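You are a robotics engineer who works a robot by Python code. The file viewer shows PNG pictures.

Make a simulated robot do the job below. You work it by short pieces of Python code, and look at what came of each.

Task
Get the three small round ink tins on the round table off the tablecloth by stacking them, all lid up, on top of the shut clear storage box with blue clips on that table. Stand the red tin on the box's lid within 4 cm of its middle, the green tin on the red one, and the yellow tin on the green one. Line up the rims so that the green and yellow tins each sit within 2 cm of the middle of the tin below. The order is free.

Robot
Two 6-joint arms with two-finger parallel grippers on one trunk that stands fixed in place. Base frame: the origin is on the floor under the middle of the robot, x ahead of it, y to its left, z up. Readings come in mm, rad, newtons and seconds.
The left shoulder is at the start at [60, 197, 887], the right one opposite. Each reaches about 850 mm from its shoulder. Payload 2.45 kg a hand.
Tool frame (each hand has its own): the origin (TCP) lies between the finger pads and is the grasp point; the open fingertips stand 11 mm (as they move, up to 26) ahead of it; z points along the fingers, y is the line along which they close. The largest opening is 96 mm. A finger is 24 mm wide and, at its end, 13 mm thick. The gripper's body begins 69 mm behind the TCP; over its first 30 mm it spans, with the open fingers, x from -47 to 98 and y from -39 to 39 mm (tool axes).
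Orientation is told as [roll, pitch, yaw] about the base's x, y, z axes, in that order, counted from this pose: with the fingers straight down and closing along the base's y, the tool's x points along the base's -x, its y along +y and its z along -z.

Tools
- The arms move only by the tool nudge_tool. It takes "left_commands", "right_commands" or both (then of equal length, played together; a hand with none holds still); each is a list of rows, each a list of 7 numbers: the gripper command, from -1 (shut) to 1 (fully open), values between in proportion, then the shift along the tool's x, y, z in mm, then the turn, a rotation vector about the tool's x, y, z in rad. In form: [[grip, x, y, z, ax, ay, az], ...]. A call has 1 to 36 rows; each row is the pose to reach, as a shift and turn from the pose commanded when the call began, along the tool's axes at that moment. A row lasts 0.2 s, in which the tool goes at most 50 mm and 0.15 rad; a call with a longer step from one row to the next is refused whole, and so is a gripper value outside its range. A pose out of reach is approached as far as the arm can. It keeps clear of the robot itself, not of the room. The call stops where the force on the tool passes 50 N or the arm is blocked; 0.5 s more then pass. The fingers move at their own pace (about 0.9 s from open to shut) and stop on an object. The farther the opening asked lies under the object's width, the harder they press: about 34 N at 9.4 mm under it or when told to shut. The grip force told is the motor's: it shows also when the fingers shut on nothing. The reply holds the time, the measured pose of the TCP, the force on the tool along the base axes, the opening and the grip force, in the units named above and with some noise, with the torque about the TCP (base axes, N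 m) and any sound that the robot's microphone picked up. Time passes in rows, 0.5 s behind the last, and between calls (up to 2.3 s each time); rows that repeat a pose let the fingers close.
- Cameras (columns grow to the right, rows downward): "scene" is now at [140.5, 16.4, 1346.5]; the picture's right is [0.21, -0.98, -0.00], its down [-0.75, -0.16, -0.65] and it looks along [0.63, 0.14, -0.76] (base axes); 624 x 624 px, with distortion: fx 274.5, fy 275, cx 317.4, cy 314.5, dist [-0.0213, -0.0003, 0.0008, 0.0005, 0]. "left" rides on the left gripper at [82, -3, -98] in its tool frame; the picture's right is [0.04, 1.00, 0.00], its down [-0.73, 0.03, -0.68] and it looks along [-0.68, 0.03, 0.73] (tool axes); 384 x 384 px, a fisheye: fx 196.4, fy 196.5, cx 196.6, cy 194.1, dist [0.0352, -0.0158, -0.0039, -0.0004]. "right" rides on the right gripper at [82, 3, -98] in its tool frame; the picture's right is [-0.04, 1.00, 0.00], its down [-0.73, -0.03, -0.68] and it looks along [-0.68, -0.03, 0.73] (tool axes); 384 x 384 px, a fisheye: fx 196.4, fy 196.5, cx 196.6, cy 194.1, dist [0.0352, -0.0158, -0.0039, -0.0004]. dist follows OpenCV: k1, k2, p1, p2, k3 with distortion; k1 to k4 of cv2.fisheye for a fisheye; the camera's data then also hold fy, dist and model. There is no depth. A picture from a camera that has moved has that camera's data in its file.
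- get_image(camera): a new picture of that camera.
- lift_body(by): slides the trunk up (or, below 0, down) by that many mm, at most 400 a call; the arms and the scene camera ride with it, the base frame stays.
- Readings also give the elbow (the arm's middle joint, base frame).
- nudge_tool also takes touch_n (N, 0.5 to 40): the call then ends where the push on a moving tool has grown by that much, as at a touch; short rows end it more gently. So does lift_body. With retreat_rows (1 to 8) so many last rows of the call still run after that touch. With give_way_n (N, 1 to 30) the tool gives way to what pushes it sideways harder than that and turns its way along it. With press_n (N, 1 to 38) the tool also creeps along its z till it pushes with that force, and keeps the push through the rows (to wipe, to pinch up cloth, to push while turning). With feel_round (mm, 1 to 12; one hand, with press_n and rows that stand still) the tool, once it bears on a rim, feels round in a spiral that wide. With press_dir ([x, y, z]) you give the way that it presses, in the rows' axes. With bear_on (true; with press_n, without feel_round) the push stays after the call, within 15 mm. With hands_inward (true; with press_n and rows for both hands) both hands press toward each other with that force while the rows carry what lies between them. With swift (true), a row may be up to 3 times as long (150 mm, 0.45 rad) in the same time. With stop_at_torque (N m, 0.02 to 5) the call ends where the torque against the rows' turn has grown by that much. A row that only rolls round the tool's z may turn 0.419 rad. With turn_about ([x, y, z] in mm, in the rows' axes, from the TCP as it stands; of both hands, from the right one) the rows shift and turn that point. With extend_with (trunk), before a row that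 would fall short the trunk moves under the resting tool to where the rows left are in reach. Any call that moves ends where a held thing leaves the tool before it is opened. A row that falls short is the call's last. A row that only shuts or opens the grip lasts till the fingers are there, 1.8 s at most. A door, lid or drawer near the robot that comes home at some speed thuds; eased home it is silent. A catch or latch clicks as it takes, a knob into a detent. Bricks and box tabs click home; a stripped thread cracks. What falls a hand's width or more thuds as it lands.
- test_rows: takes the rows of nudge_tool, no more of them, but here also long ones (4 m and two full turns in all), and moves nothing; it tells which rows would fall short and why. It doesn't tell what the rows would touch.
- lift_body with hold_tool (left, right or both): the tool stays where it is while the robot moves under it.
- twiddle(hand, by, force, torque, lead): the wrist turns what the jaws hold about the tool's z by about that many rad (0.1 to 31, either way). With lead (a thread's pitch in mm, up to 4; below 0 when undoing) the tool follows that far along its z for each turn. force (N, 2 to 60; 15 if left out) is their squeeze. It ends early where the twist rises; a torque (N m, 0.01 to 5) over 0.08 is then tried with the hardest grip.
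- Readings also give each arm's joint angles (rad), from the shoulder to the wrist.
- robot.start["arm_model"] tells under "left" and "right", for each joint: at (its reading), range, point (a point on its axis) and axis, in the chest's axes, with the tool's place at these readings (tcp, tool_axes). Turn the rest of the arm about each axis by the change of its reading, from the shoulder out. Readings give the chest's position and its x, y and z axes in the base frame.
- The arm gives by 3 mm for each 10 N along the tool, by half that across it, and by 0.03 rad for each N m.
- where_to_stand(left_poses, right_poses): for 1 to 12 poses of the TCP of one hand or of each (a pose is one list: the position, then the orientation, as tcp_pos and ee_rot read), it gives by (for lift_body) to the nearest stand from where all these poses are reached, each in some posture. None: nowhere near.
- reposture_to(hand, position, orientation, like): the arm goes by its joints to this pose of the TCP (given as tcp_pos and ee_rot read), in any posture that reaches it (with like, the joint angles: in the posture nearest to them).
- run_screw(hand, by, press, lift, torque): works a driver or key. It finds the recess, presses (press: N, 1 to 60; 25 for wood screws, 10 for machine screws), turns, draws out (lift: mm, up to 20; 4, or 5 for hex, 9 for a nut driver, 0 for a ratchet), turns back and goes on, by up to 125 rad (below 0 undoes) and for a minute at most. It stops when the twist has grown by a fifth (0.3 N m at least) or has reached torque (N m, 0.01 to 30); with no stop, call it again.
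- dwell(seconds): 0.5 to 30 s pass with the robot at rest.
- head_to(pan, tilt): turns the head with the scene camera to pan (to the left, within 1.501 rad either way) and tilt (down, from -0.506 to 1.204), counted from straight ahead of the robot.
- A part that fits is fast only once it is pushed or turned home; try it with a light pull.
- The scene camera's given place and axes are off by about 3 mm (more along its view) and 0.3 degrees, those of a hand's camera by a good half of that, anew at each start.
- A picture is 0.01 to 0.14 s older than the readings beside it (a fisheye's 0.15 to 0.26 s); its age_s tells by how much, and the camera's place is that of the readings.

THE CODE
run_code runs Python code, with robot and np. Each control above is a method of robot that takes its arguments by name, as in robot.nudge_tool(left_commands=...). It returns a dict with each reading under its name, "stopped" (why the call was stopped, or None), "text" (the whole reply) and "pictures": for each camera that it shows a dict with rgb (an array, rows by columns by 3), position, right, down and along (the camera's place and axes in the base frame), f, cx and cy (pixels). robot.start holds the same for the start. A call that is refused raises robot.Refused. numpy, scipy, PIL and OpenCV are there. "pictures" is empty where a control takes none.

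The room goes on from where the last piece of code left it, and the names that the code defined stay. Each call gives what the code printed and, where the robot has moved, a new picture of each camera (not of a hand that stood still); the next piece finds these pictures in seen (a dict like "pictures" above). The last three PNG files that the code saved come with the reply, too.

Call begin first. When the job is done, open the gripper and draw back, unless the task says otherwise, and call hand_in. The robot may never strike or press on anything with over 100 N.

Request:
begin()

```text
The code runs in /workdir/runs/start0.
time: 0.0
left_tcp_pos: [559.1, 247.2, 1036.4]
left_ee_rot: [0.002, 0.003, 0.0]
left_contact_force: [0.6, -0.5, 0.1]
left_torque: [-0.01, 0.03, -0.03]
left_width: 96.0
left_finger_force: 0.1
left_joint angles: [-0.159, 0.733, 0.0, 0.459, -0.377, 1.977, 0.012]
left_elbow: [305.2, 233.6, 1112.1]
right_tcp_pos: [491.4, -250.5, 1048.7]
right_ee_rot: [0.0, 0.001, 0.002]
right_contact_force: [0.3, -0.4, 0.1]
right_torque: [-0.02, 0.02, 0.0]
right_width: 95.9
right_finger_force: 0.1
right_joint angles: [-0.185, 0.379, 0.0, 1.045, -0.351, 1.768, 0.124]
right_elbow: [212.8, -273.8, 1174.7]
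trunk travel left (down, up): [-362.0, 228.0]
chest position: [2.6, 1.0, 892.4]
chest axes: [[1.0, 0.0, -0.0036], [0.0, 1.0, -0.0001], [0.0036, 0.0001, 1.0]]
head pan, tilt: [0.213, 0.866]
at 0 s; pictures: scene, right, left
```

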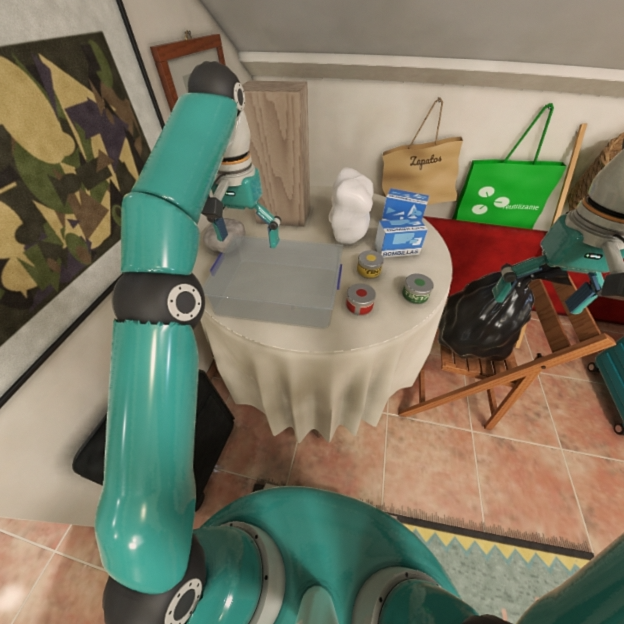

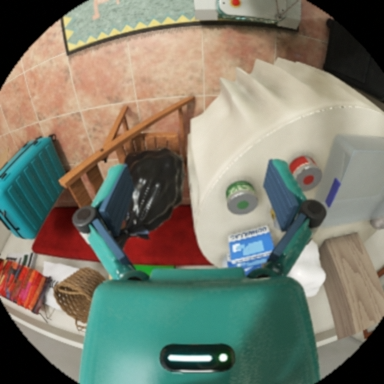

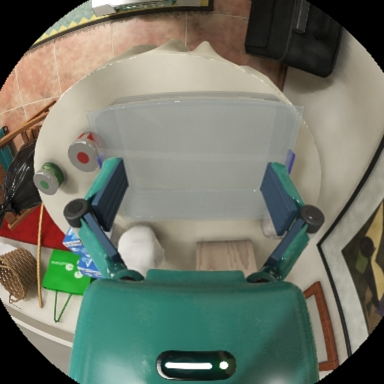

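```python
import cv2
from PIL import Image
S=robot.start
print(S.keys())
for k,v in S['pictures'].items():
    print(k,{a:b for a,b in v.items() if a!='rgb'})
print(S['arm_model'])
im=Image.fromarray(S['pictures']['scene']['rgb'])
im.crop((190,150,470,370)).resize((1120,880),Image.LANCZOS).save('a.png')
Image.fromarray(S['pictures']['left']['rgb']).resize((1152,1152),Image.LANCZOS).save('b.png')
Image.fromarray(S['pictures']['right']['rgb']).resize((1152,1152),Image.LANCZOS).save('c.png')
```

```text
dict_keys(['stopped', 'text', 'time', 'left_tcp_pos', 'left_ee_rot', 'left_contact_force', 'left_torque', 'left_width', 'left_finger_force', 'left_joint angles', 'left_elbow', 'right_tcp_pos', 'right_ee_rot', 'right_contact_force', 'right_torque', 'right_width', 'right_finger_force', 'right_joint angles', 'right_elbow', 'trunk travel left (down, up)', 'chest position', 'chest axes', 'head pan, tilt', 'pictures', 'arm_model'])
scene {'position': array([ 140.5,   16.4, 1346.5]), 'right': array([ 2.109e-01, -9.775e-01, -7.000e-04]), 'down': array([-0.7467, -0.1606, -0.6455]), 'along': array([ 0.6308,  0.1366, -0.7638]), 'f': 274.5, 'cx': 317.4, 'cy': 314.5, 'fy': 275.0, 'dist': array([-0.0213, -0.0003,  0.0008,  0.0005,  0.    ]), 'model': 'radial', 'age_s': 0.042}
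right {'position': array([ 408.1, -247.3, 1146.9]), 'right': array([0.0394, 0.9992, 0.0018]), 'down': array([ 0.7343, -0.0303,  0.6781]), 'along': array([ 0.6777, -0.0254, -0.7349]), 'f': 196.4, 'cx': 196.6, 'cy': 194.1, 'fy': 196.5, 'dist': array([ 0.0352, -0.0158, -0.0039, -0.0004]), 'model': 'fisheye', 'age_s': 0.214}
left {'position': array([ 478.7,  243.9, 1136.4]), 'right': array([-3.940e-02,  9.992e-01, -8.000e-04]), 'down': array([0.7349, 0.0295, 0.6774]), 'along': array([ 0.677 ,  0.026 , -0.7355]), 'f': 196.4, 'cx': 196.6, 'cy': 194.1, 'fy': 196.5, 'dist': array([ 0.0352, -0.0158, -0.0039, -0.0004]), 'model': 'fisheye', 'age_s': 0.233}
{'left': {'at': [-0.15917, 0.73356, 0.0, 0.45937, -0.37717, 1.97693, 0.01309], 'range': [[-2.25147, 2.25147], [-1.46608, 2.05949], [0.0, 0.0], [0.03491, 2.56563], [-2.86234, 2.86234], [-2.00713, 2.00713], [-3.00197, 3.00197]], 'point': [[57.3, 142.9, -153.6], [56.8, 197.1, -5.0], [122.9, 212.7, 68.9], [303.3, 237.0, 220.8], [373.9, 249.1, 287.6], [551.6, 246.8, 365.2], [552.0, 246.8, 295.2]], 'axis': [[-0.0034, 0.3428, 0.9394], [0.1597, 0.9275, -0.3379], [0.0, 0.0, 0.0], [0.1597, 0.9275, -0.3379], [-0.9162, 0.0118, -0.4005], [0.0132, 0.9999, -0.0006], [-0.006, 0.0006, 1.0]], 'slides': [False, False, False, False, False, False, False], 'tcp': [552.9, 246.7, 143.6], 'tool_axes': [[-1.0, 0.0001, -0.006], [0.0001, 1.0, -0.0006], [0.006, -0.0006, -1.0]]}, 'right': {'at': [-0.18448, 0.37909, 0.0, 1.04598, -0.35081, 1.76837, 0.12357], 'range': [[-2.25147, 2.25147], [-1.46608, 2.05949], [0.0, 0.0], [0.03491, 2.56563], [-2.86234, 2.86234], [-2.00713, 2.00713], [-3.00197, 3.00197]], 'point': [[57.3, -143.0, -153.6], [56.8, -197.3, -5.1], [93.0, -222.9, 85.1], [210.0, -272.4, 285.2], [293.5, -274.3, 336.3], [482.0, -250.9, 375.5], [482.4, -250.8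, 305.5]], 'axis': [[0.0034, 0.343, -0.9394], [-0.1847, 0.9234, 0.3365], [0.0, 0.0, 0.0], [-0.1847, 0.9234, 0.3365], [0.9719, 0.1207, 0.2022], [-0.1233, 0.9924, 0.0], [0.006, 0.0007, -1.0]], 'slides': [False, False, False, False, False, False, False], 'tcp': [483.3, -250.7, 153.9], 'tool_axes': [[-1.0, 0.0, -0.006], [0.0, 1.0, 0.0007], [0.006, 0.0007, -1.0]]}}
at 0 s; pictures: a.png, b.png, c.png
```

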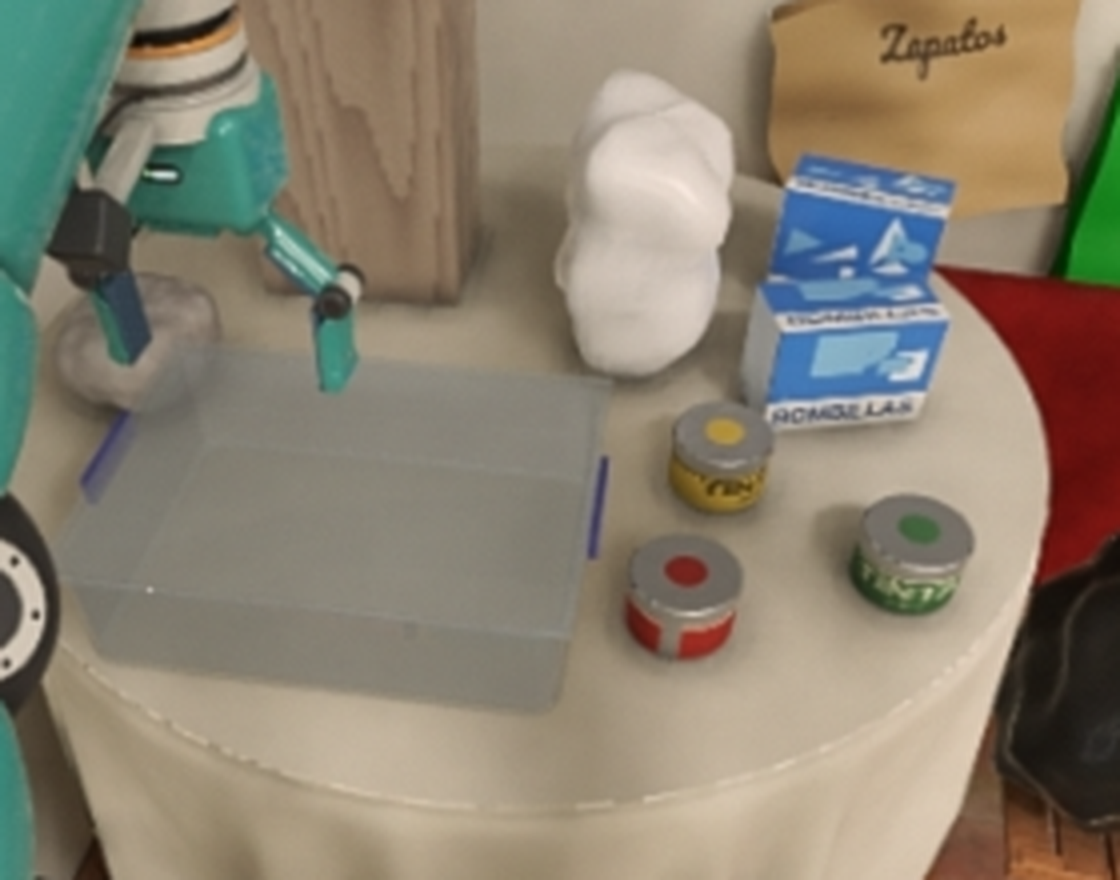

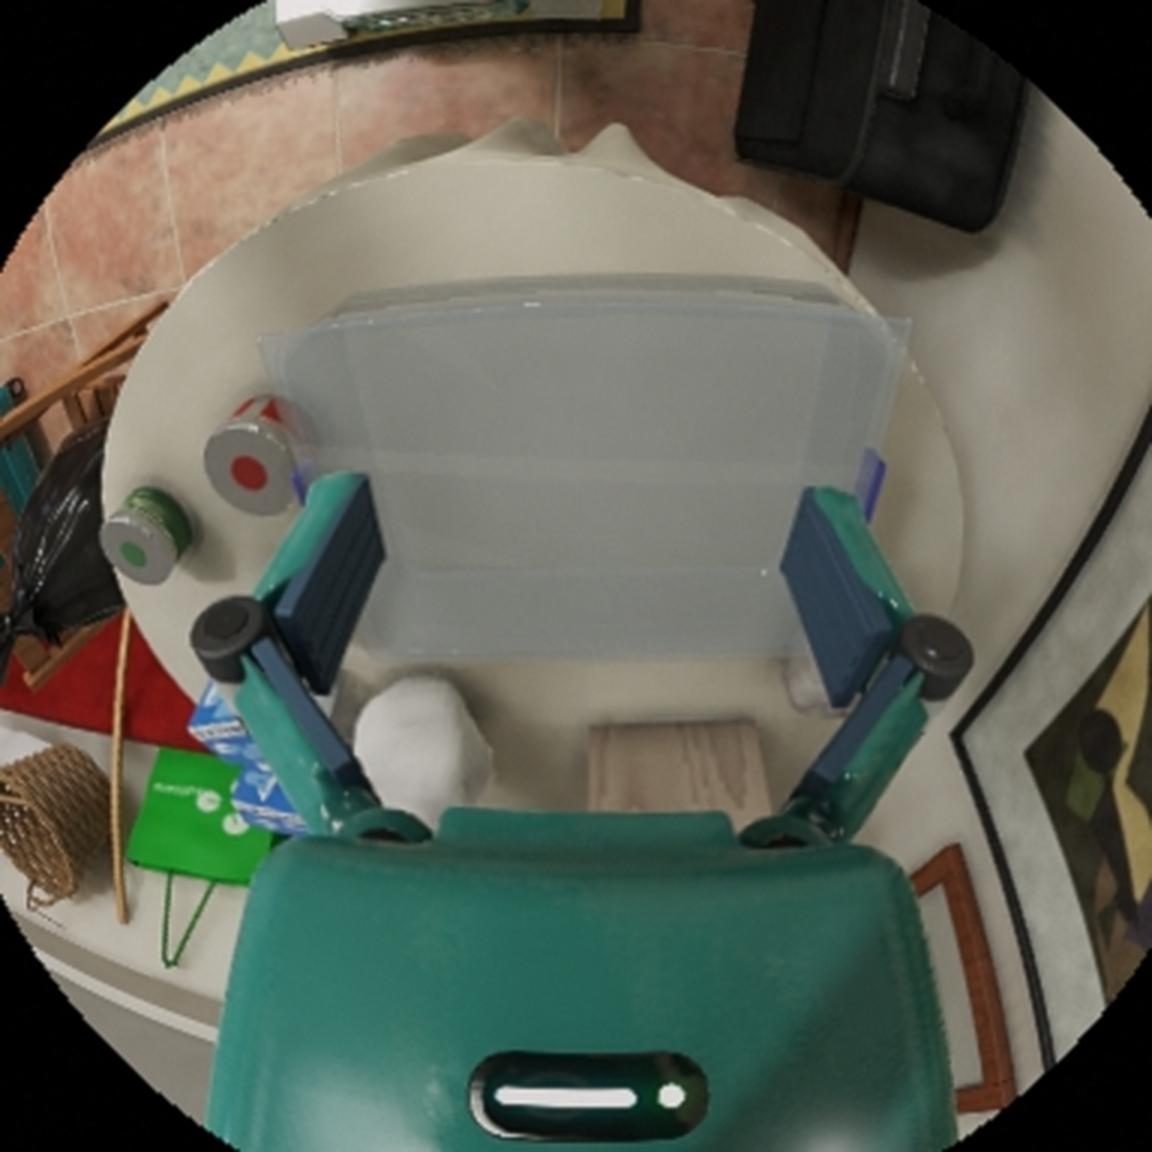

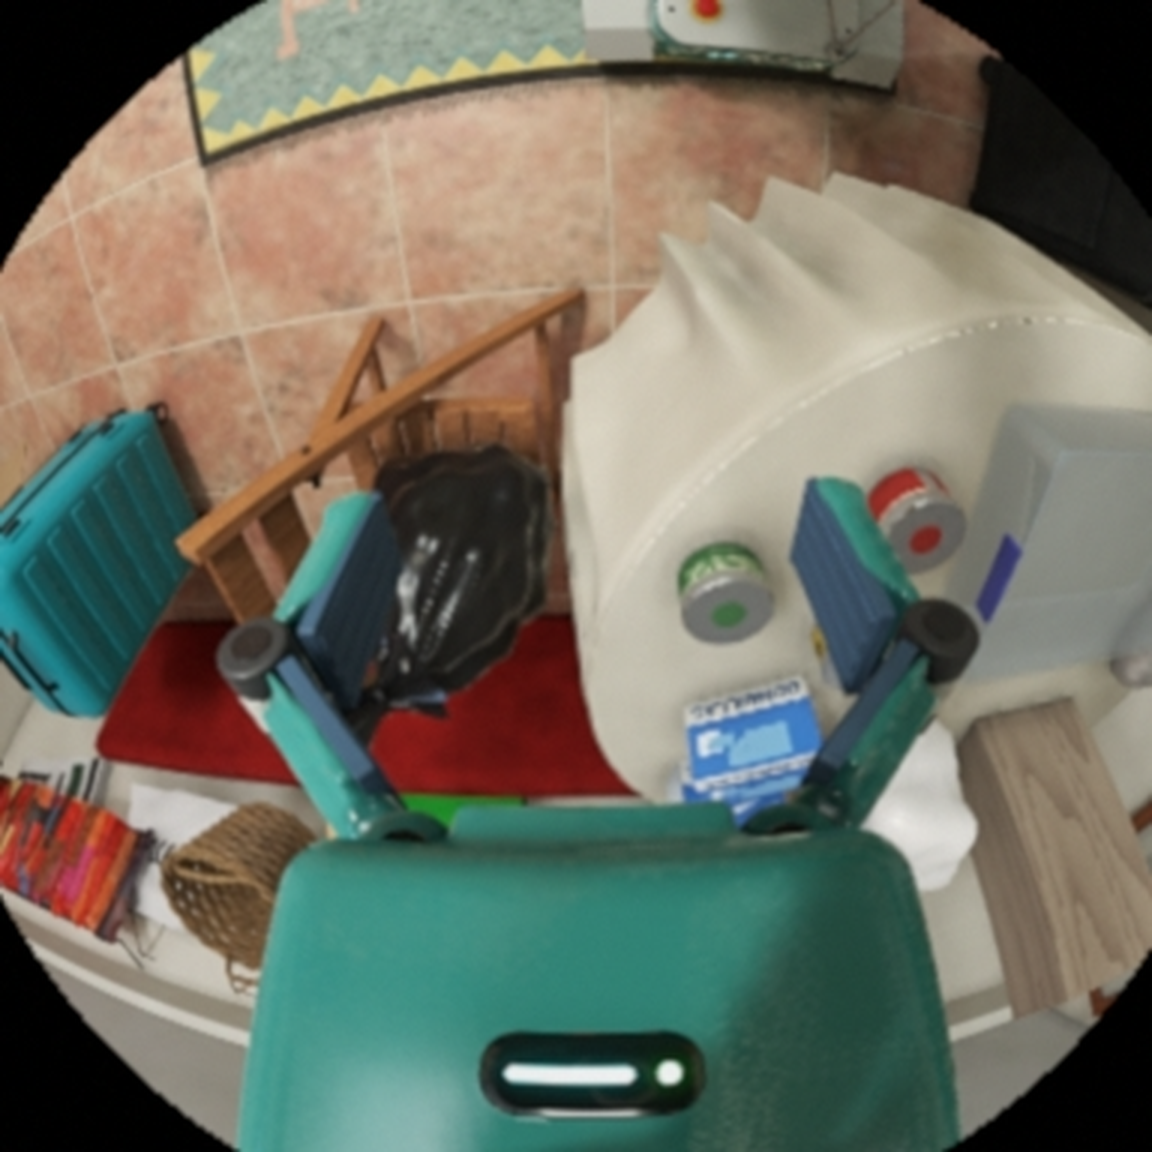

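```python
from scipy.spatial.transform import Rotation as Rot
from scipy.optimize import least_squares
def camR(c): return np.array([c['right'],c['down'],c['along']]).T
def ray(c,u,v):
    K=np.array([[c['f'],0,c['cx']],[0,c['fy'],c['cy']],[0,0,1.]])
    if c['model']=='fisheye':
        x=(u-c['cx'])/c['f'];y=(v-c['cy'])/c['fy'];td=np.hypot(x,y);k=c['dist'];t=td
        for i in range(20):
            f=t*(1+k[0]*t**2+k[1]*t**4+k[2]*t**6+k[3]*t**8)-td
            df=1+3*k[0]*t**2+5*k[1]*t**4+7*k[2]*t**6+9*k[3]*t**8
            t-=f/df
        d=np.array([np.sin(t)*x/max(td,1e-9),np.sin(t)*y/max(td,1e-9),np.cos(t)])
    else:
        p=cv2.undistortPoints(np.array([[[u,v]]],float),K,np.array(c['dist']))[0,0]
        d=np.array([p[0],p[1],1.])
    d=camR(c)@d
    return np.array(c['position'],float),d/np.linalg.norm(d)
def proj(c,P):
    P=np.atleast_2d(np.array(P,float))
    q=(P-c['position'])@camR(c)
    k=c['dist']
    if c['model']=='fisheye':
        r=np.hypot(q[:,0],q[:,1]);t=np.arctan2(r,q[:,2])
        td=t*(1+k[0]*t**2+k[1]*t**4+k[2]*t**6+k[3]*t**8)
        x=td*q[:,0]/np.maximum(r,1e-9);y=td*q[:,1]/np.maximum(r,1e-9)
    else:
        a=q[:,0]/q[:,2];b=q[:,1]/q[:,2];r2=a*a+b*b
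        s=1+k[0]*r2+k[1]*r2**2+k[4]*r2**3
        x=a*s+2*k[2]*a*b+k[3]*(r2+2*a*a);y=b*s+k[2]*(r2+2*b*b)+2*k[3]*a*b
    return np.stack([c['f']*x+c['cx'],c['fy']*y+c['cy']],1)
def tri(obs):
    A=np.zeros((3,3));b=np.zeros(3);rs=[]
    for c,u,v in obs:
        o,d=ray(c,u,v);M=np.eye(3)-np.outer(d,d);A+=M;b+=M@o;rs.append((o,M))
    p=np.linalg.solve(A,b)
    return p.round(1),[round(float(np.linalg.norm(M@(p-o))),1) for o,M in rs]
def onz(c,u,v,z):
    o,d=ray(c,u,v);return (o+d*(z-o[2])/d[2]).round(1)
P0=S['pictures']
sc=lambda x,y:(P0['scene'],190+(x+.5)/4-.5,150+(y+.5)/4-.5)
L=lambda x,y:(P0['left'],(x+.5)/3-.5,(y+.5)/3-.5)
R=lambda x,y:(P0['right'],(x+.5)/3-.5,(y+.5)/3-.5)
print('red',tri([sc(685,571),L(249,472),R(925,540)]))
print('green',tri([sc(918,528),L(133,554),R(729,614)]))
print('box near right',tri([sc(572,640),L(260,337),R(1044,451)]))
print('box near left',tri([sc(52,575),L(911,319)]))
print('box far right',tri([sc(612,380),L(365,658)]))
print('bulb box',tri([sc(922,418),R(685,700)]))
print('wood bottom', tri([sc(460,303),L(589,727),R(975,721)]), tri([sc(270,292),L(755,720),R(1070,700)]))
```

```text
red (array([680.3,  10.9, 813.6]), [2.2, 1.2, 1.3])
green (array([ 757. , -145.2,  813.9]), [2.3, 0.4, 2.1])
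box near right (array([574.3,  68.3, 844.8]), [5.4, 3.4, 3.8])
box near left (array([543.6, 398.3, 867.7]), [5.3, 5.3])
box far right (array([812.6,  86.6, 865.6]), [1.2, 1.2])
bulb box (array([ 942.6, -163.3,  769.8]), [5.4, 5.4])
wood bottom (array([1041.9,  262.8,  766.3]), [2.2, 1.7, 0.6]) (array([1034.4,  454.3,  760.2]), [2.8, 2.4, 0.5])
at 0 s; pictures: none, as the robot has not moved
```

```python
print('yellow',onz(*sc(725,432),813.7))
for n,p in [('nr',sc(572,640)),('nl',sc(52,575)),('fr',sc(612,380)),('fl',sc(180,345))]:
    print(n,onz(*p,865), onz(*p,850))
for n,p in [('nr',L(260,337)),('nl',L(911,319)),('fr',L(365,658))]:
    print(n,onz(*p,865),onz(*p,850))
print('red width',onz(*sc(628,575),813.7),onz(*sc(743,578),813.7))
print('green width',onz(*sc(862,532),813.7),onz(*sc(975,537),813.7))
print('yellow width',onz(*sc(673,437),813.7),onz(*sc(775,440),813.7))
for hand in ['left','right']:
  for pitch in [0,-0.3,-0.5,-0.8]:
    for nm,p in [('red',[680,11,795]),('green',[757,-145,795]),('yellow',[850,-20,795]),('box',[680,240,890]),('box3',[680,240,1010])]:
        try:
            r=robot.where_to_stand(**{hand+'_poses':[p+[0,pitch,0]]})
            print(hand,pitch,nm,r['text'])
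        except Exception as e: print(e)
```

```text
yellow [839.5  -1.2 813.7]
nr [560.1  70.9 865. ] [573.2  72.6 850. ]
nl [545.3 394.  865. ] [557.9 405.8 850. ]
fr [815.4  86.7 865. ] [836.5  88.9 850. ]
fl [791.4 415.3 865. ] [811.6 427.7 850. ]
nr [565.1  78.6 865. ] [569.8  69.4 850. ]
nl [543.4 405.8 865. ] [547.  414.7 850. ]
fr [811.5  87.  865. ] [829.9  78.3 850. ]
red width [670.6  49.8 813.7] [684.3 -26.8 813.7]
green width [ 747.7 -105.6  813.7] [ 759.5 -183.8  813.7]
yellow width [824.9  37.3 813.7] [837.9 -39.6 813.7]
left 0 red by: None
left 0 green by: None
left 0 yellow by: None
left 0 box by: None
left 0 box3 by: None
left -0.3 red by: 100.0
left -0.3 green by: None
left -0.3 yellow by: None
left -0.3 box by: 200.0
left -0.3 box3 by: 200.0
left -0.5 red by: 100.0
left -0.5 green by: None
left -0.5 yellow by: None
left -0.5 box by: 200.0
left -0.5 box3 by: 200.0
left -0.8 red by: 0.0
left -0.8 green by: None
left -0.8 yellow by: None
left -0.8 box by: 0.0
left -0.8 box3 by: 100.0
right 0 red by: None
right 0 green by: None
right 0 yellow by: None
right 0 box by: None
right 0 box3 by: None
right -0.3 red by: 100.0
right -0.3 green by: None
right -0.3 yellow by: None
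right -0.3 box by: None
right -0.3 box3 by: None
right -0.5 red by: 100.0
right -0.5 green by: None
right -0.5 yellow by: None
right -0.5 box by: None
right -0.5 box3 by: None
right -0.8 red by: 0.0
right -0.8 green by: 0.0
right -0.8 yellow by: None
right -0.8 box by: None
right -0.8 box3 by: None
at 0 s; pictures: scene
```

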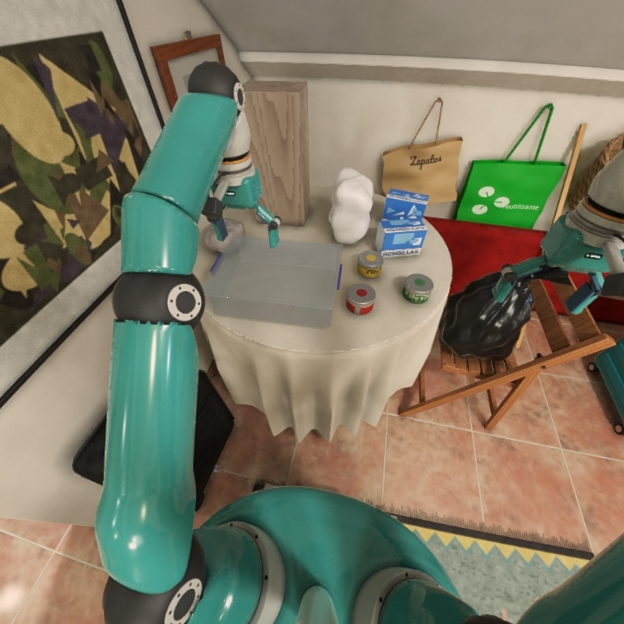

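```python
AM=S['arm_model']
R0=np.diag([-1.,1,-1])
def rpy2R(e): return Rot.from_euler('xyz',e).as_matrix()@R0
def R2rpy(Rm): return Rot.from_matrix(Rm@R0.T).as_euler('xyz')
CH0=np.array(S['chest position']);CA0=np.array(S['chest axes']).T
def fk(hand,q,chest=None,CA=None,pts=False):
    m=AM[hand];Rm=np.eye(3);t=np.zeros(3);P=[]
    chest=CH0 if chest is None else chest; CA=CA0 if CA is None else CA
    for i in range(7):
        p=np.array(m['point'][i]);P.append(Rm@p+t)
        if i==2: continue
        a=np.array(m['axis'][i]);a=a/np.linalg.norm(a)
        Ri=Rot.from_rotvec(a*(q[i]-m['at'][i])).as_matrix()
        t=Rm@(p-Ri@p)+t;Rm=Rm@Ri
    tcp=CA@(Rm@np.array(m['tcp'])+t)+chest;Rt=CA@Rm@np.array(m['tool_axes']).T
    if pts: return tcp,Rt,np.array([CA@p+chest for p in P])
    return tcp,Rt
for h in ['left','right']:
    p,Rm,P=fk(h,S[h+'_joint angles'],pts=True);print(p,R2rpy(Rm),S[h+'_tcp_pos'],P[3],S[h+'_elbow'])
idx=[0,1,3,4,5,6]
def ik(hand,p,Rm,q0,dz=0):
    rg=np.array(AM[hand]['range'])[idx]
    def f(x):
        q=np.zeros(7);q[idx]=x
        a,b=fk(hand,q,CH0+[0,0,dz])
        return np.r_[a-p,200*Rot.from_matrix(b@Rm.T).as_rotvec()]
    x0=np.clip(np.array(q0)[idx],rg[:,0]+1e-3,rg[:,1]-1e-3)
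    r=least_squares(f,x0,bounds=(rg[:,0],rg[:,1]),max_nfev=60)
    q=np.zeros(7);q[idx]=r.x
    return q,np.linalg.norm(r.fun)
def toolR(tilt,yaw,up=True):
    a=np.radians(tilt);y=np.radians(yaw)
    z=np.array([np.sin(a)*np.cos(y),np.sin(a)*np.sin(y),-np.cos(a)])
    yy=np.array([-np.sin(y),np.cos(y),0])*(-1 if up else 1)
    return np.array([np.cross(yy,z),yy,z]).T
np.set_printoptions(precision=2,suppress=True,linewidth=150)
seeds={'A+':[0,0.8,0,.6,-.35,.8,2.9],'A-':[0,0.8,0,.6,-.35,.8,-2.9],'B+':[0,.8,0,.6,2.7,-.8,0],'B-':[0,.8,0,.6,-2.7,-.8,0]}
for nm,p,dz,tilts,yaws in [('red',[680,11,790],0,[45,62],[0,10,20,30]),('green',[757,-145,790],0,[45,62],[-10,0,10,20]),('yellow',[840,-1,790],0,[62,68],[5,14,22]),('box',[680,240,895],80,[45,62],[25,35,45]),('box3',[680,240,1020],150,[45,62],[25,35,45])]:
    for t in tilts:
        for y in yaws:
            out=[]
            for k,s in seeds.items():
                q,e=ik('right',np.array(p),toolR(t,y),s,dz)
                if e<1: out.append(k+str(q[idx]))
            print(nm,t,y,*out)
```

```text
[ 555.94141873  247.89312338 1034.29444852] [-0.0009991  -0.00313338 -0.00078002] [559.1, 247.2, 1036.4] [ 306.577187    238.12840719 1112.19488349] [305.2, 233.6, 1112.1]
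[ 486.65049006 -249.5887162  1044.94711943] [ 0.00065909 -0.0039561  -0.000342  ] [491.4, -250.5, 1048.7] [ 213.58538837 -271.30559468 1176.91032133] [212.8, -273.8, 1174.7]
red 45 0 A+[-0.43  0.94  1.45  1.68 -0.55  1.53] A-[-0.43  0.94  1.45 -1.46  0.55 -1.61] B+[-0.43  0.94  1.45  1.68 -0.55  1.53] B-[-0.43  0.94  1.45 -1.46  0.55 -1.61]
red 45 10 A-[-0.39  0.9   1.5  -1.47  0.39 -1.75] B+[-0.39  0.9   1.5   1.67 -0.39  1.39] B-[-0.39  0.9   1.5  -1.47  0.39 -1.75]
red 45 20 A-[-0.33  0.88  1.51 -1.33  0.24 -2.05] B+[-0.33  0.88  1.51  1.81 -0.24  1.09] B-[-0.33  0.88  1.51 -1.33  0.24 -2.05]
red 45 30 A-[-0.28  0.87  1.49 -0.62  0.15 -2.92] B+[-0.28  0.87  1.49  2.52 -0.15  0.22]
red 62 0 A+[-0.43  0.96  1.66  0.9  -0.72  2.29] A-[-0.43  0.96  1.66 -2.24  0.72 -0.85] B+[-0.43  0.96  1.66  0.9  -0.72  2.29] B-[-0.43  0.96  1.66 -2.24  0.72 -0.85]
red 62 10 A+[-0.37  0.91  1.71  0.63 -0.6   2.4 ] A-[-0.37  0.91  1.71 -2.51  0.6  -0.74] B+[-0.37  0.91  1.71  0.63 -0.6   2.4 ] B-[-0.37  0.91  1.71 -2.51  0.6  -0.74]
red 62 20 A+[-0.3   0.88  1.73  0.28 -0.47  2.58] B-[-0.3   0.88  1.73 -2.86  0.47 -0.56]
red 62 30 A+[-0.23  0.87  1.7  -0.21 -0.37  2.9 ]
green 45 -10 A-[-0.17  0.97  1.2  -1.24  0.52 -1.95] B+[-0.17  0.97  1.2   1.9  -0.52  1.19] B-[-0.17  0.97  1.2  -1.24  0.52 -1.95]
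green 45 0 A-[-0.13  0.93  1.24 -1.1   0.38 -2.23] B+[-0.13  0.93  1.24  2.04 -0.38  0.91] B-[-0.13  0.93  1.24 -1.1   0.38 -2.23]
green 45 10 A-[-0.08  0.92  1.24 -0.71  0.28 -2.77] B+[-0.08  0.92  1.24  2.43 -0.28  0.38]
green 45 20 A+[-0.03  0.92  1.19 -0.13  0.3   2.8 ]
green 62 -10 A+[-0.16  0.95  1.45  0.92 -0.59  2.15] A-[-0.16  0.95  1.45 -2.22  0.59 -0.99] B+[-0.16  0.95  1.45  0.92 -0.59  2.15] B-[-0.16  0.95  1.45 -2.22  0.59 -0.99]
green 62 0 A+[-0.1   0.91  1.49  0.63 -0.44  2.3 ] A-[-0.1   0.91  1.49 -2.51  0.44 -0.85] B+[-0.1   0.91  1.49  0.63 -0.44  2.3 ] B-[-0.1   0.91  1.49 -2.51  0.44 -0.85]
green 62 10 A+[-0.04  0.89  1.49  0.17 -0.3   2.61]
green 62 20 A-[ 0.02  0.89  1.44 -0.68 -0.23 -2.96] B+[0.02 0.89 1.44 2.46 0.23 0.18] B-[ 0.02  0.89  1.44 -0.68 -0.23 -2.96]
yellow 62 5 A-[-0.28  1.37  0.62 -1.31  0.35 -2.06] B+[-0.28  1.37  0.62  1.83 -0.35  1.09] B-[-0.28  1.37  0.62 -1.31  0.35 -2.06]
yellow 62 14 A-[-0.23  1.33  0.67 -0.97  0.2  -2.49] B+[-0.23  1.33  0.67  2.17 -0.2   0.66] B-[-0.23  1.33  0.67 -0.97  0.2  -2.49]
yellow 62 22 A+[-0.19  1.34  0.63 -0.05  0.19  2.81]
yellow 68 5 A+[-0.27  1.35  0.76  1.2  -0.33  1.71] A-[-0.27  1.35  0.76 -1.94  0.33 -1.43] B+[-0.27  1.35  0.76  1.2  -0.33  1.71] B-[-0.27  1.35  0.76 -1.94  0.33 -1.43]
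yellow 68 14 A+[-0.22  1.31  0.8   0.93 -0.15  1.9 ] A-[-0.22  1.31  0.8  -2.21  0.15 -1.25] B+[-0.22  1.31  0.8   0.93 -0.15  1.9 ] B-[-0.22  1.31  0.8  -2.21  0.15 -1.25]
yellow 68 22 A-[-0.18  1.31  0.76 -1.3  -0.04 -2.23] B+[-0.18  1.31  0.77  1.85  0.04  0.9 ] B-[-0.18  1.31  0.76 -1.3  -0.04 -2.23]
box 45 25 A-[-0.67  1.35  0.64 -0.65  0.65 -2.61] B+[-0.67  1.35  0.64  2.49 -0.65  0.53]
box 45 35 A-[-0.62  1.32  0.69 -0.43  0.58 -2.95] B+[-0.62  1.32  0.69  2.71 -0.57  0.19]
box 45 45 A+[-0.58  1.33  0.65 -0.15  0.6   2.94]
box 62 25 A+[-0.66  1.23  1.09  1.3  -0.36  1.73] A-[-0.66  1.23  1.09 -1.84  0.36 -1.42] B+[-0.66  1.23  1.09  1.3  -0.36  1.73] B-[-0.66  1.23  1.09 -1.84  0.36 -1.42]
box 62 35 A+[-0.6   1.2   1.12  1.08 -0.17  1.82] A-[-0.6   1.2   1.12 -2.06  0.17 -1.33] B+[-0.6   1.2   1.12  1.08 -0.17  1.82] B-[-0.6   1.2   1.12 -2.06  0.17 -1.33]
box 62 45 A+[-0.54  1.2   1.09  1.63  0.04  1.15] A-[-0.54  1.2   1.09 -1.52 -0.04 -1.98] B+[-0.54  1.2   1.09  1.63  0.04  1.15] B-[-0.54  1.2   1.09 -1.52 -0.04 -1.98]
box3 45 25 A-[-0.69  1.36  0.44 -0.54  0.83 -2.75] B+[-0.69  1.36  0.44  2.6  -0.82  0.39]
box3 45 35 B+[-0.65  1.31  0.51  2.78 -0.75  0.12]
box3 45 45 A+[-0.61  1.34  0.44 -0.14  0.8   2.93]
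box3 62 25 A+[-0.68  1.16  1.04  1.63 -0.37  1.39] A-[-0.68  1.16  1.04 -1.51  0.37 -1.75] B+[-0.68  1.16  1.04  1.63 -0.37  1.39] B-[-0.68  1.16  1.04 -1.51  0.37 -1.75]
box3 62 35 A-[-0.63  1.13  1.07 -1.34  0.18 -2.03] B+[-0.63  1.13  1.07  1.8  -0.18  1.11] B-[-0.63  1.13  1.07 -1.34  0.18 -2.03]
box3 62 45 A+[-0.57  1.13  1.04  0.18  0.12  2.62]
at 0 s; pictures: none, as the robot has not moved
```

```python
r=robot.head_to(pan=1.1,tilt=0.6)
c=robot.get_image(camera='scene')['pictures']['scene'];Image.fromarray(c['rgb']).save('a.png');cl=c
r=robot.head_to(pan=0.0,tilt=0.0)
c=robot.get_image(camera='scene')['pictures']['scene'];Image.fromarray(c['rgb']).save('b.png');cf=c
r=robot.head_to(pan=-1.0,tilt=0.6)
c=robot.get_image(camera='scene')['pictures']['scene'];Image.fromarray(c['rgb']).save('c.png');cr=c
r=robot.head_to(pan=0.1,tilt=0.7)
print(r['text'])
```

```text
time: 6.7
left_tcp_pos: [559.2, 247.1, 1036.6]
left_ee_rot: [0.0, 0.005, 0.0]
left_contact_force: [-0.2, 0.1, 0.7]
left_torque: [0.02, 0.01, 0.02]
left_width: 96.0
left_finger_force: 0.1
left_joint angles: [-0.159, 0.74, 0.0, 0.447, -0.379, 1.984, 0.01]
left_elbow: [306.9, 238.6, 1111.9]
right_tcp_pos: [491.3, -250.2, 1048.6]
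right_ee_rot: [0.0, 0.001, 0.002]
right_contact_force: [-0.1, 0.6, 0.6]
right_torque: [0.02, 0.02, 0.03]
right_width: 95.9
right_finger_force: 0.0
right_joint angles: [-0.185, 0.38, 0.0, 1.045, -0.351, 1.77, 0.124]
right_elbow: [212.8, -273.8, 1174.7]
trunk travel left (down, up): [-362.0, 228.0]
chest position: [2.6, 1.0, 892.4]
chest axes: [[1.0, 0.0, -0.0036], [0.0, 1.0, -0.0001], [0.0036, 0.0001, 1.0]]
head pan, tilt: [0.099, 0.702]
at 7 s; pictures: scene, a.png, b.png, c.png
```

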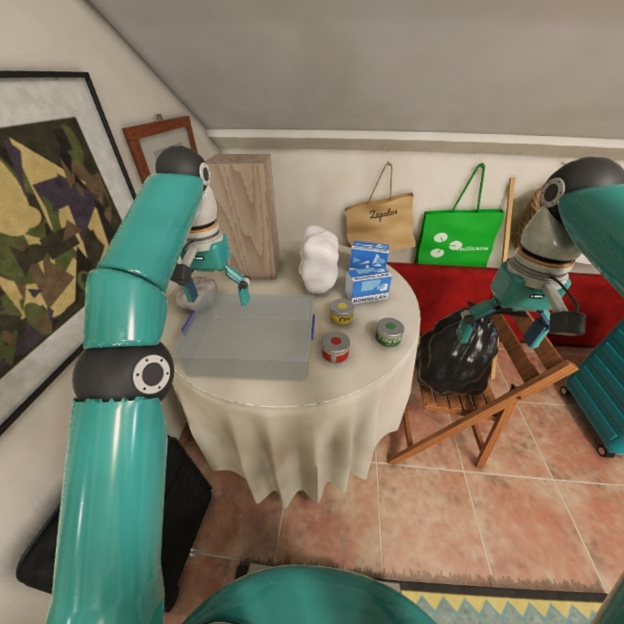

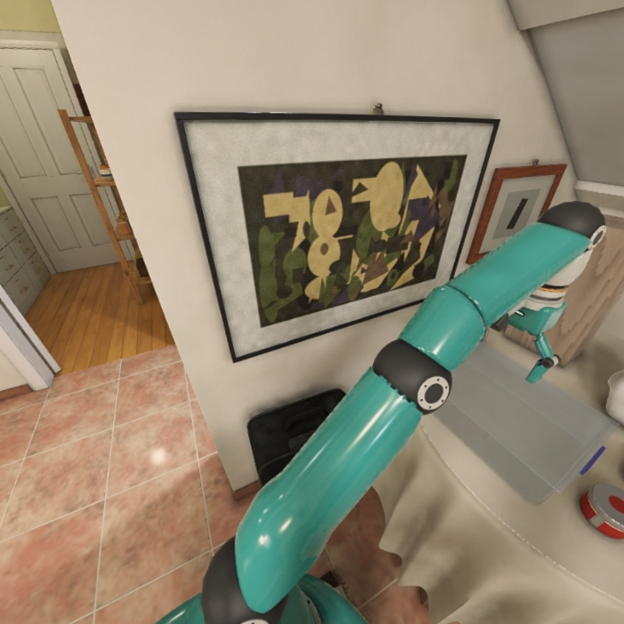

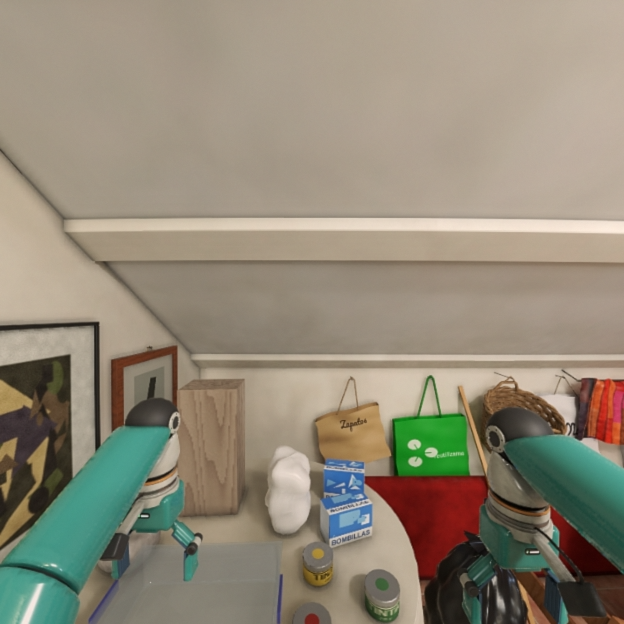

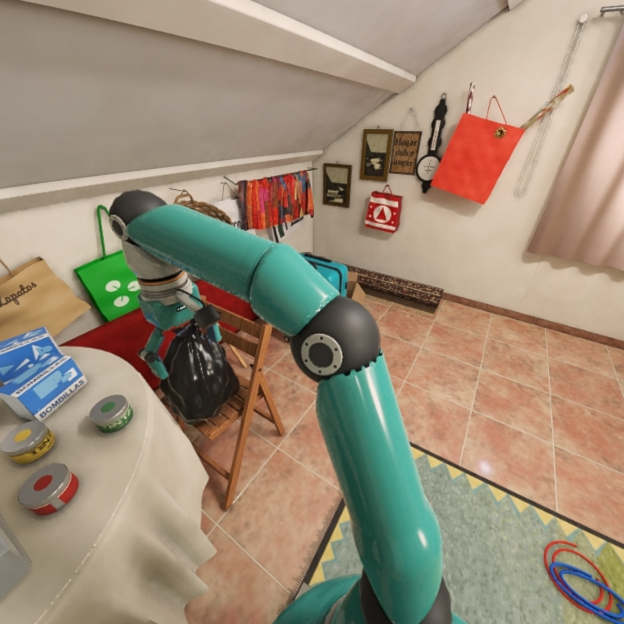

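```python
print('wall base',onz(cl,236,499,0), onz(*L(850,270),0))
c2=seen['scene']
print('frame corner',tri([(cl,499,120),(cf,98,322),(c2,88,72),(P0['scene'],121,0)][:3]))
print('chair top',tri([(c2,573,366),(P0['scene'],611,341),R(188,548)]))
print('chair back-post far',tri([(P0['scene'],537,282),(c2,497,315)]))
print('wood top',tri([(c2,270,163),(cf,236,389),(P0['scene'],303,92)]))
def state():
    return robot.dwell(seconds=0.5)
def pose(r,h): return np.array(r[h+'_tcp_pos'],float),rpy2R(r[h+'_ee_rot'])
def mkrows(p0,Ra,way,grip,step=25,astep=0.1,hold=0):
    # way: list of (p,R); rows relative to p0,Ra
    rows=[];pa,Rp=p0,Ra
    for p,Rm in way:
        p=np.array(p,float);rv=Rot.from_matrix(Rp.T@Rm).as_rotvec()
        n=max(1,int(np.ceil(max(np.linalg.norm(p-pa)/step,np.linalg.norm(rv)/astep))))
        for i in range(1,n+1):
            pi=pa+(p-pa)*i/n;Ri=Rp@Rot.from_rotvec(rv*i/n).as_matrix()
            rows.append([grip]+list(Ra.T@(pi-p0))+list(Rot.from_matrix(Ra.T@Ri).as_rotvec()))
        pa,Rp=p,Rm
    rows+= [rows[-1]]*hold
    return [[float(x) for x in r] for r in rows]
pl,Rl=pose(r,'left')
rows=mkrows(pl,Rl,[([360,400,1040],rpy2R([0,0,-0.4]))],1)
print(len(rows),robot.test_rows(left_commands=rows)['text'])
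q,e=ik('left',np.array([360,400,1040.]),rpy2R([0,0,-0.4]),r['left_joint angles']);print(q,e,fk('left',q,pts=True)[2])
```

```text
wall base [ 18.9 725.8   0. ] [672.4 757.9   0. ]
frame corner (array([1040.3,  717.5, 1394.2]), [2.0, 2.2, 2.8])
chair top (array([ 707.3, -664.2,  752.6]), [0.8, 1.6, 1.6])
chair back-post far (array([ 975.3, -576.7,  705.8]), [2.6, 2.6])
wood top (array([ 965.6,  231.5, 1194.2]), [10.5, 11.7, 3.2])
11 every row is in reach
[ 0.2  -0.01  0.    1.4  -0.34  1.67 -0.65] 2.763037313929439e-13 [[  59.35  143.88  738.58]
 [  59.39  198.11  887.17]
 [  58.54  232.42  981.49]
 [  91.26  319.19 1199.69]
 [ 173.08  352.33 1242.13]
 [ 360.04  399.97 1261.61]
 [ 360.01  400.   1191.6 ]]
at 7 s; pictures: scene
```

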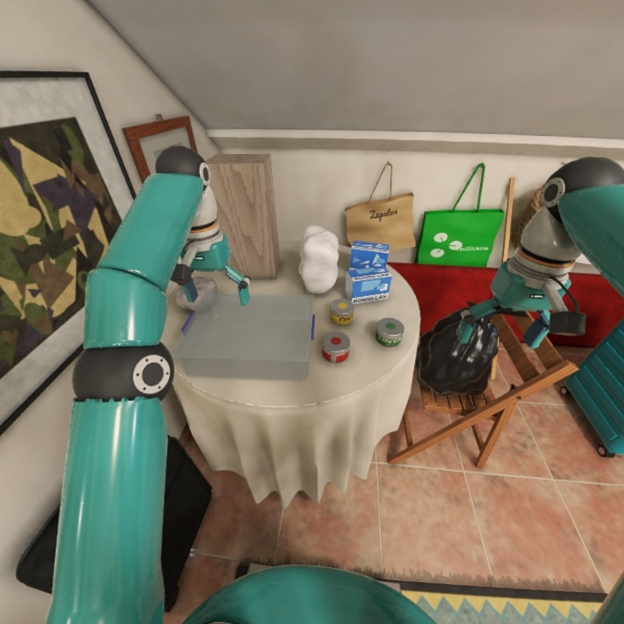

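```python
CUR={}
def upd(r):
    for k in r:
        if k not in('pictures',): CUR[k]=r[k]
    return r
upd(r)
def brief(r,h):
    print('t',r['time'],'stopped',r['stopped'],h,'pos',r[h+'_tcp_pos'],'rot',r[h+'_ee_rot'],'F',r[h+'_contact_force'],'T',r[h+'_torque'],'w',r[h+'_width'],'gf',r[h+'_finger_force'],'q',r[h+'_joint angles'],'chest',r['chest position'])
    for l in r['text'].split('\n'):
        if not any(l.startswith(s) for s in ('time','left_','right_','trunk','chest','head')): print('  >',l)
def go(h,way,grip,step=25,astep=0.1,hold=1,test=True,**kw):
    p0,Ra=pose(CUR,h)
    rows=mkrows(p0,Ra,way,grip,step,astep,hold)
    if test:
        t=robot.test_rows(**{h+'_commands':rows})['text']
        if not t.startswith('every row is in reach'):
            print('NOT RUN:',t);return None
    r=upd(robot.nudge_tool(**{h+'_commands':rows},**kw));brief(r,h);return r
def snap(cam): return robot.get_image(camera=cam)['pictures'][cam]
def show(c,name,box=None,s=3,marks=None):
    im=Image.fromarray(c['rgb'])
    if box is None: box=(0,0,im.size[0],im.size[1])
    im=im.crop(box).resize(((box[2]-box[0])*s,(box[3]-box[1])*s),Image.BICUBIC)
    a=np.array(im)
    if marks is not None:
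        for u,v in proj(c,marks):
            cv2.circle(a,(int(round((u-box[0]+.5)*s-.5)),int(round((v-box[1]+.5)*s-.5))),1,(255,0,255),-1)
    Image.fromarray(a).save(name)
r=go('left',[([520,50,980],rpy2R([0,-0.15,-0.15]))],1)
l1=snap('left');show(l1,'a.png')
```

```text
t 9.8 stopped None left pos [517.9, 47.8, 978.4] rot [-0.004, -0.152, -0.149] F [-0.2, 0.4, 0.4] T [-0.01, 0.01, -0.05] w 96.0 gf 0.0 q [-0.518, 0.527, 0.0, 1.285, -0.365, 1.37, 0.424] chest [2.3, 0.9, 892.4]
  > left joints allow a turn about the tool's z of: [3.316, -2.443]
at 10 s; pictures: scene, left, a.png
```

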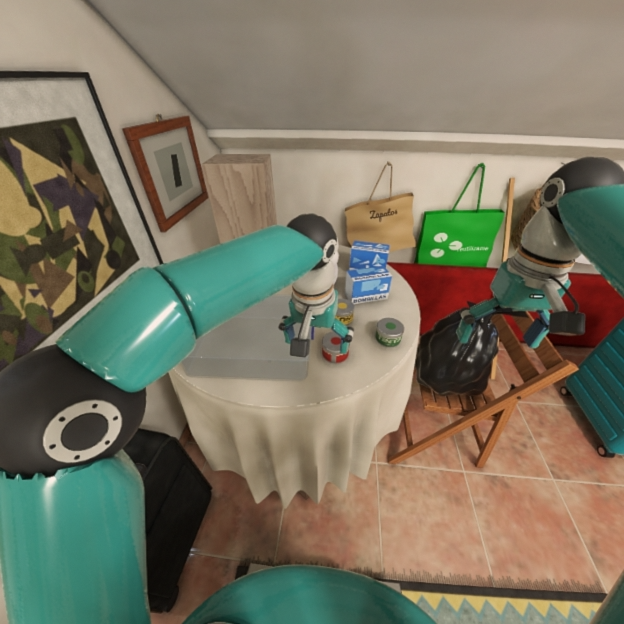

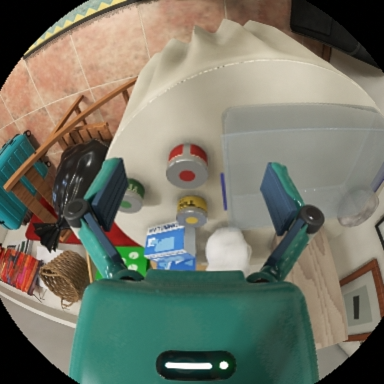

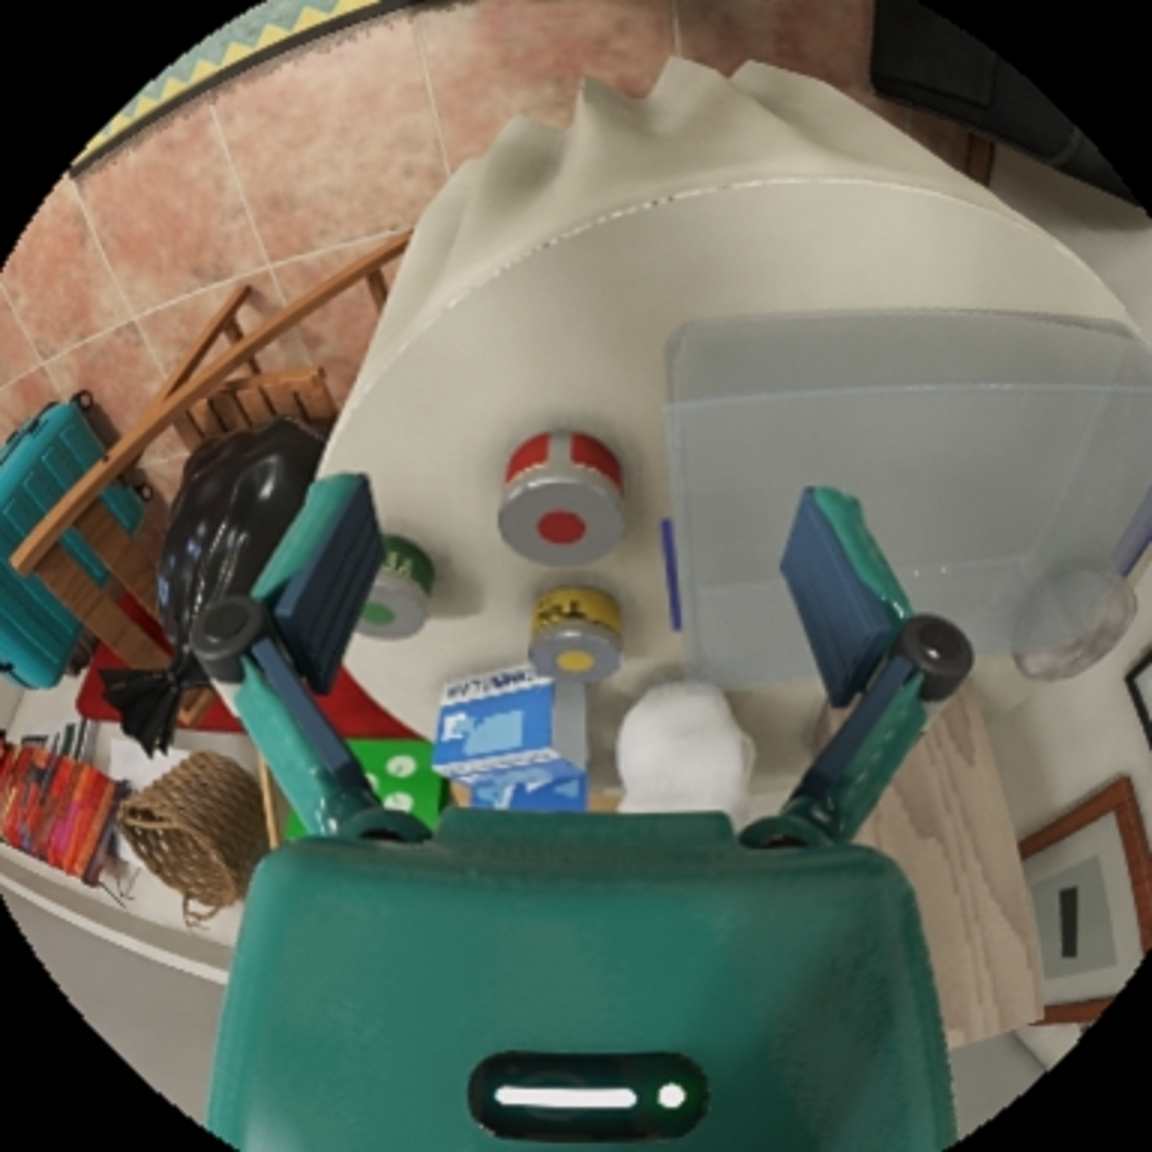

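```python
L1=lambda x,y:(l1,(x+.5)/3-.5,(y+.5)/3-.5)
print('red',tri([sc(685,571),L(249,472),R(925,540),L1(561,527)]))
print('green',tri([sc(918,528),L(133,554),R(729,614),L1(377,613)]))
print('yellow',tri([sc(725,432),L1(574,660)]))
print('clip near top',tri([sc(593,557),L1(666,520),R(1019,545)]))
print('clip far top',tri([sc(603,458),L1(678,629),R(992,621)]))
print('box nr',tri([sc(572,640),L(260,337),L1(664,405)]))
r=go('left',[([545,30,900],rpy2R([0,-0.15,-0.15]))],1)
l2=snap('left');show(l2,'a.png',(100,100,300,300),6)
show(l1,'b.png',(120,80,280,240),7)
```

```text
red (array([679.9,  10.6, 812.9]), [3.0, 0.6, 0.8, 2.3])
green (array([ 756.9, -145.3,  812.9]), [3.1, 1.0, 1.3, 2.3])
yellow (array([848.3,  -3.2, 804.8]), [2.4, 2.4])
clip near top (array([651.1,  72.7, 845.8]), [0.8, 5.3, 6.0])
clip far top (array([732.6,  79.1, 857.1]), [2.3, 2.4, 0.3])
box nr (array([567.9,  72.1, 854.2]), [1.3, 0.6, 1.8])
t 11.4 stopped None left pos [545.7, 31.9, 898.4] rot [0.008, -0.155, -0.151] F [-0.2, -0.2, -0.7] T [-0.01, 0.01, -0.02] w 96.0 gf 0.0 q [-0.475, 0.649, 0.0, 1.36, -0.401, 1.173, 0.463] chest [2.6, 0.9, 892.4]
  > left joints allow a turn about the tool's z of: [3.316, -2.443]
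at 11 s; pictures: scene, left, a.png, b.png
```

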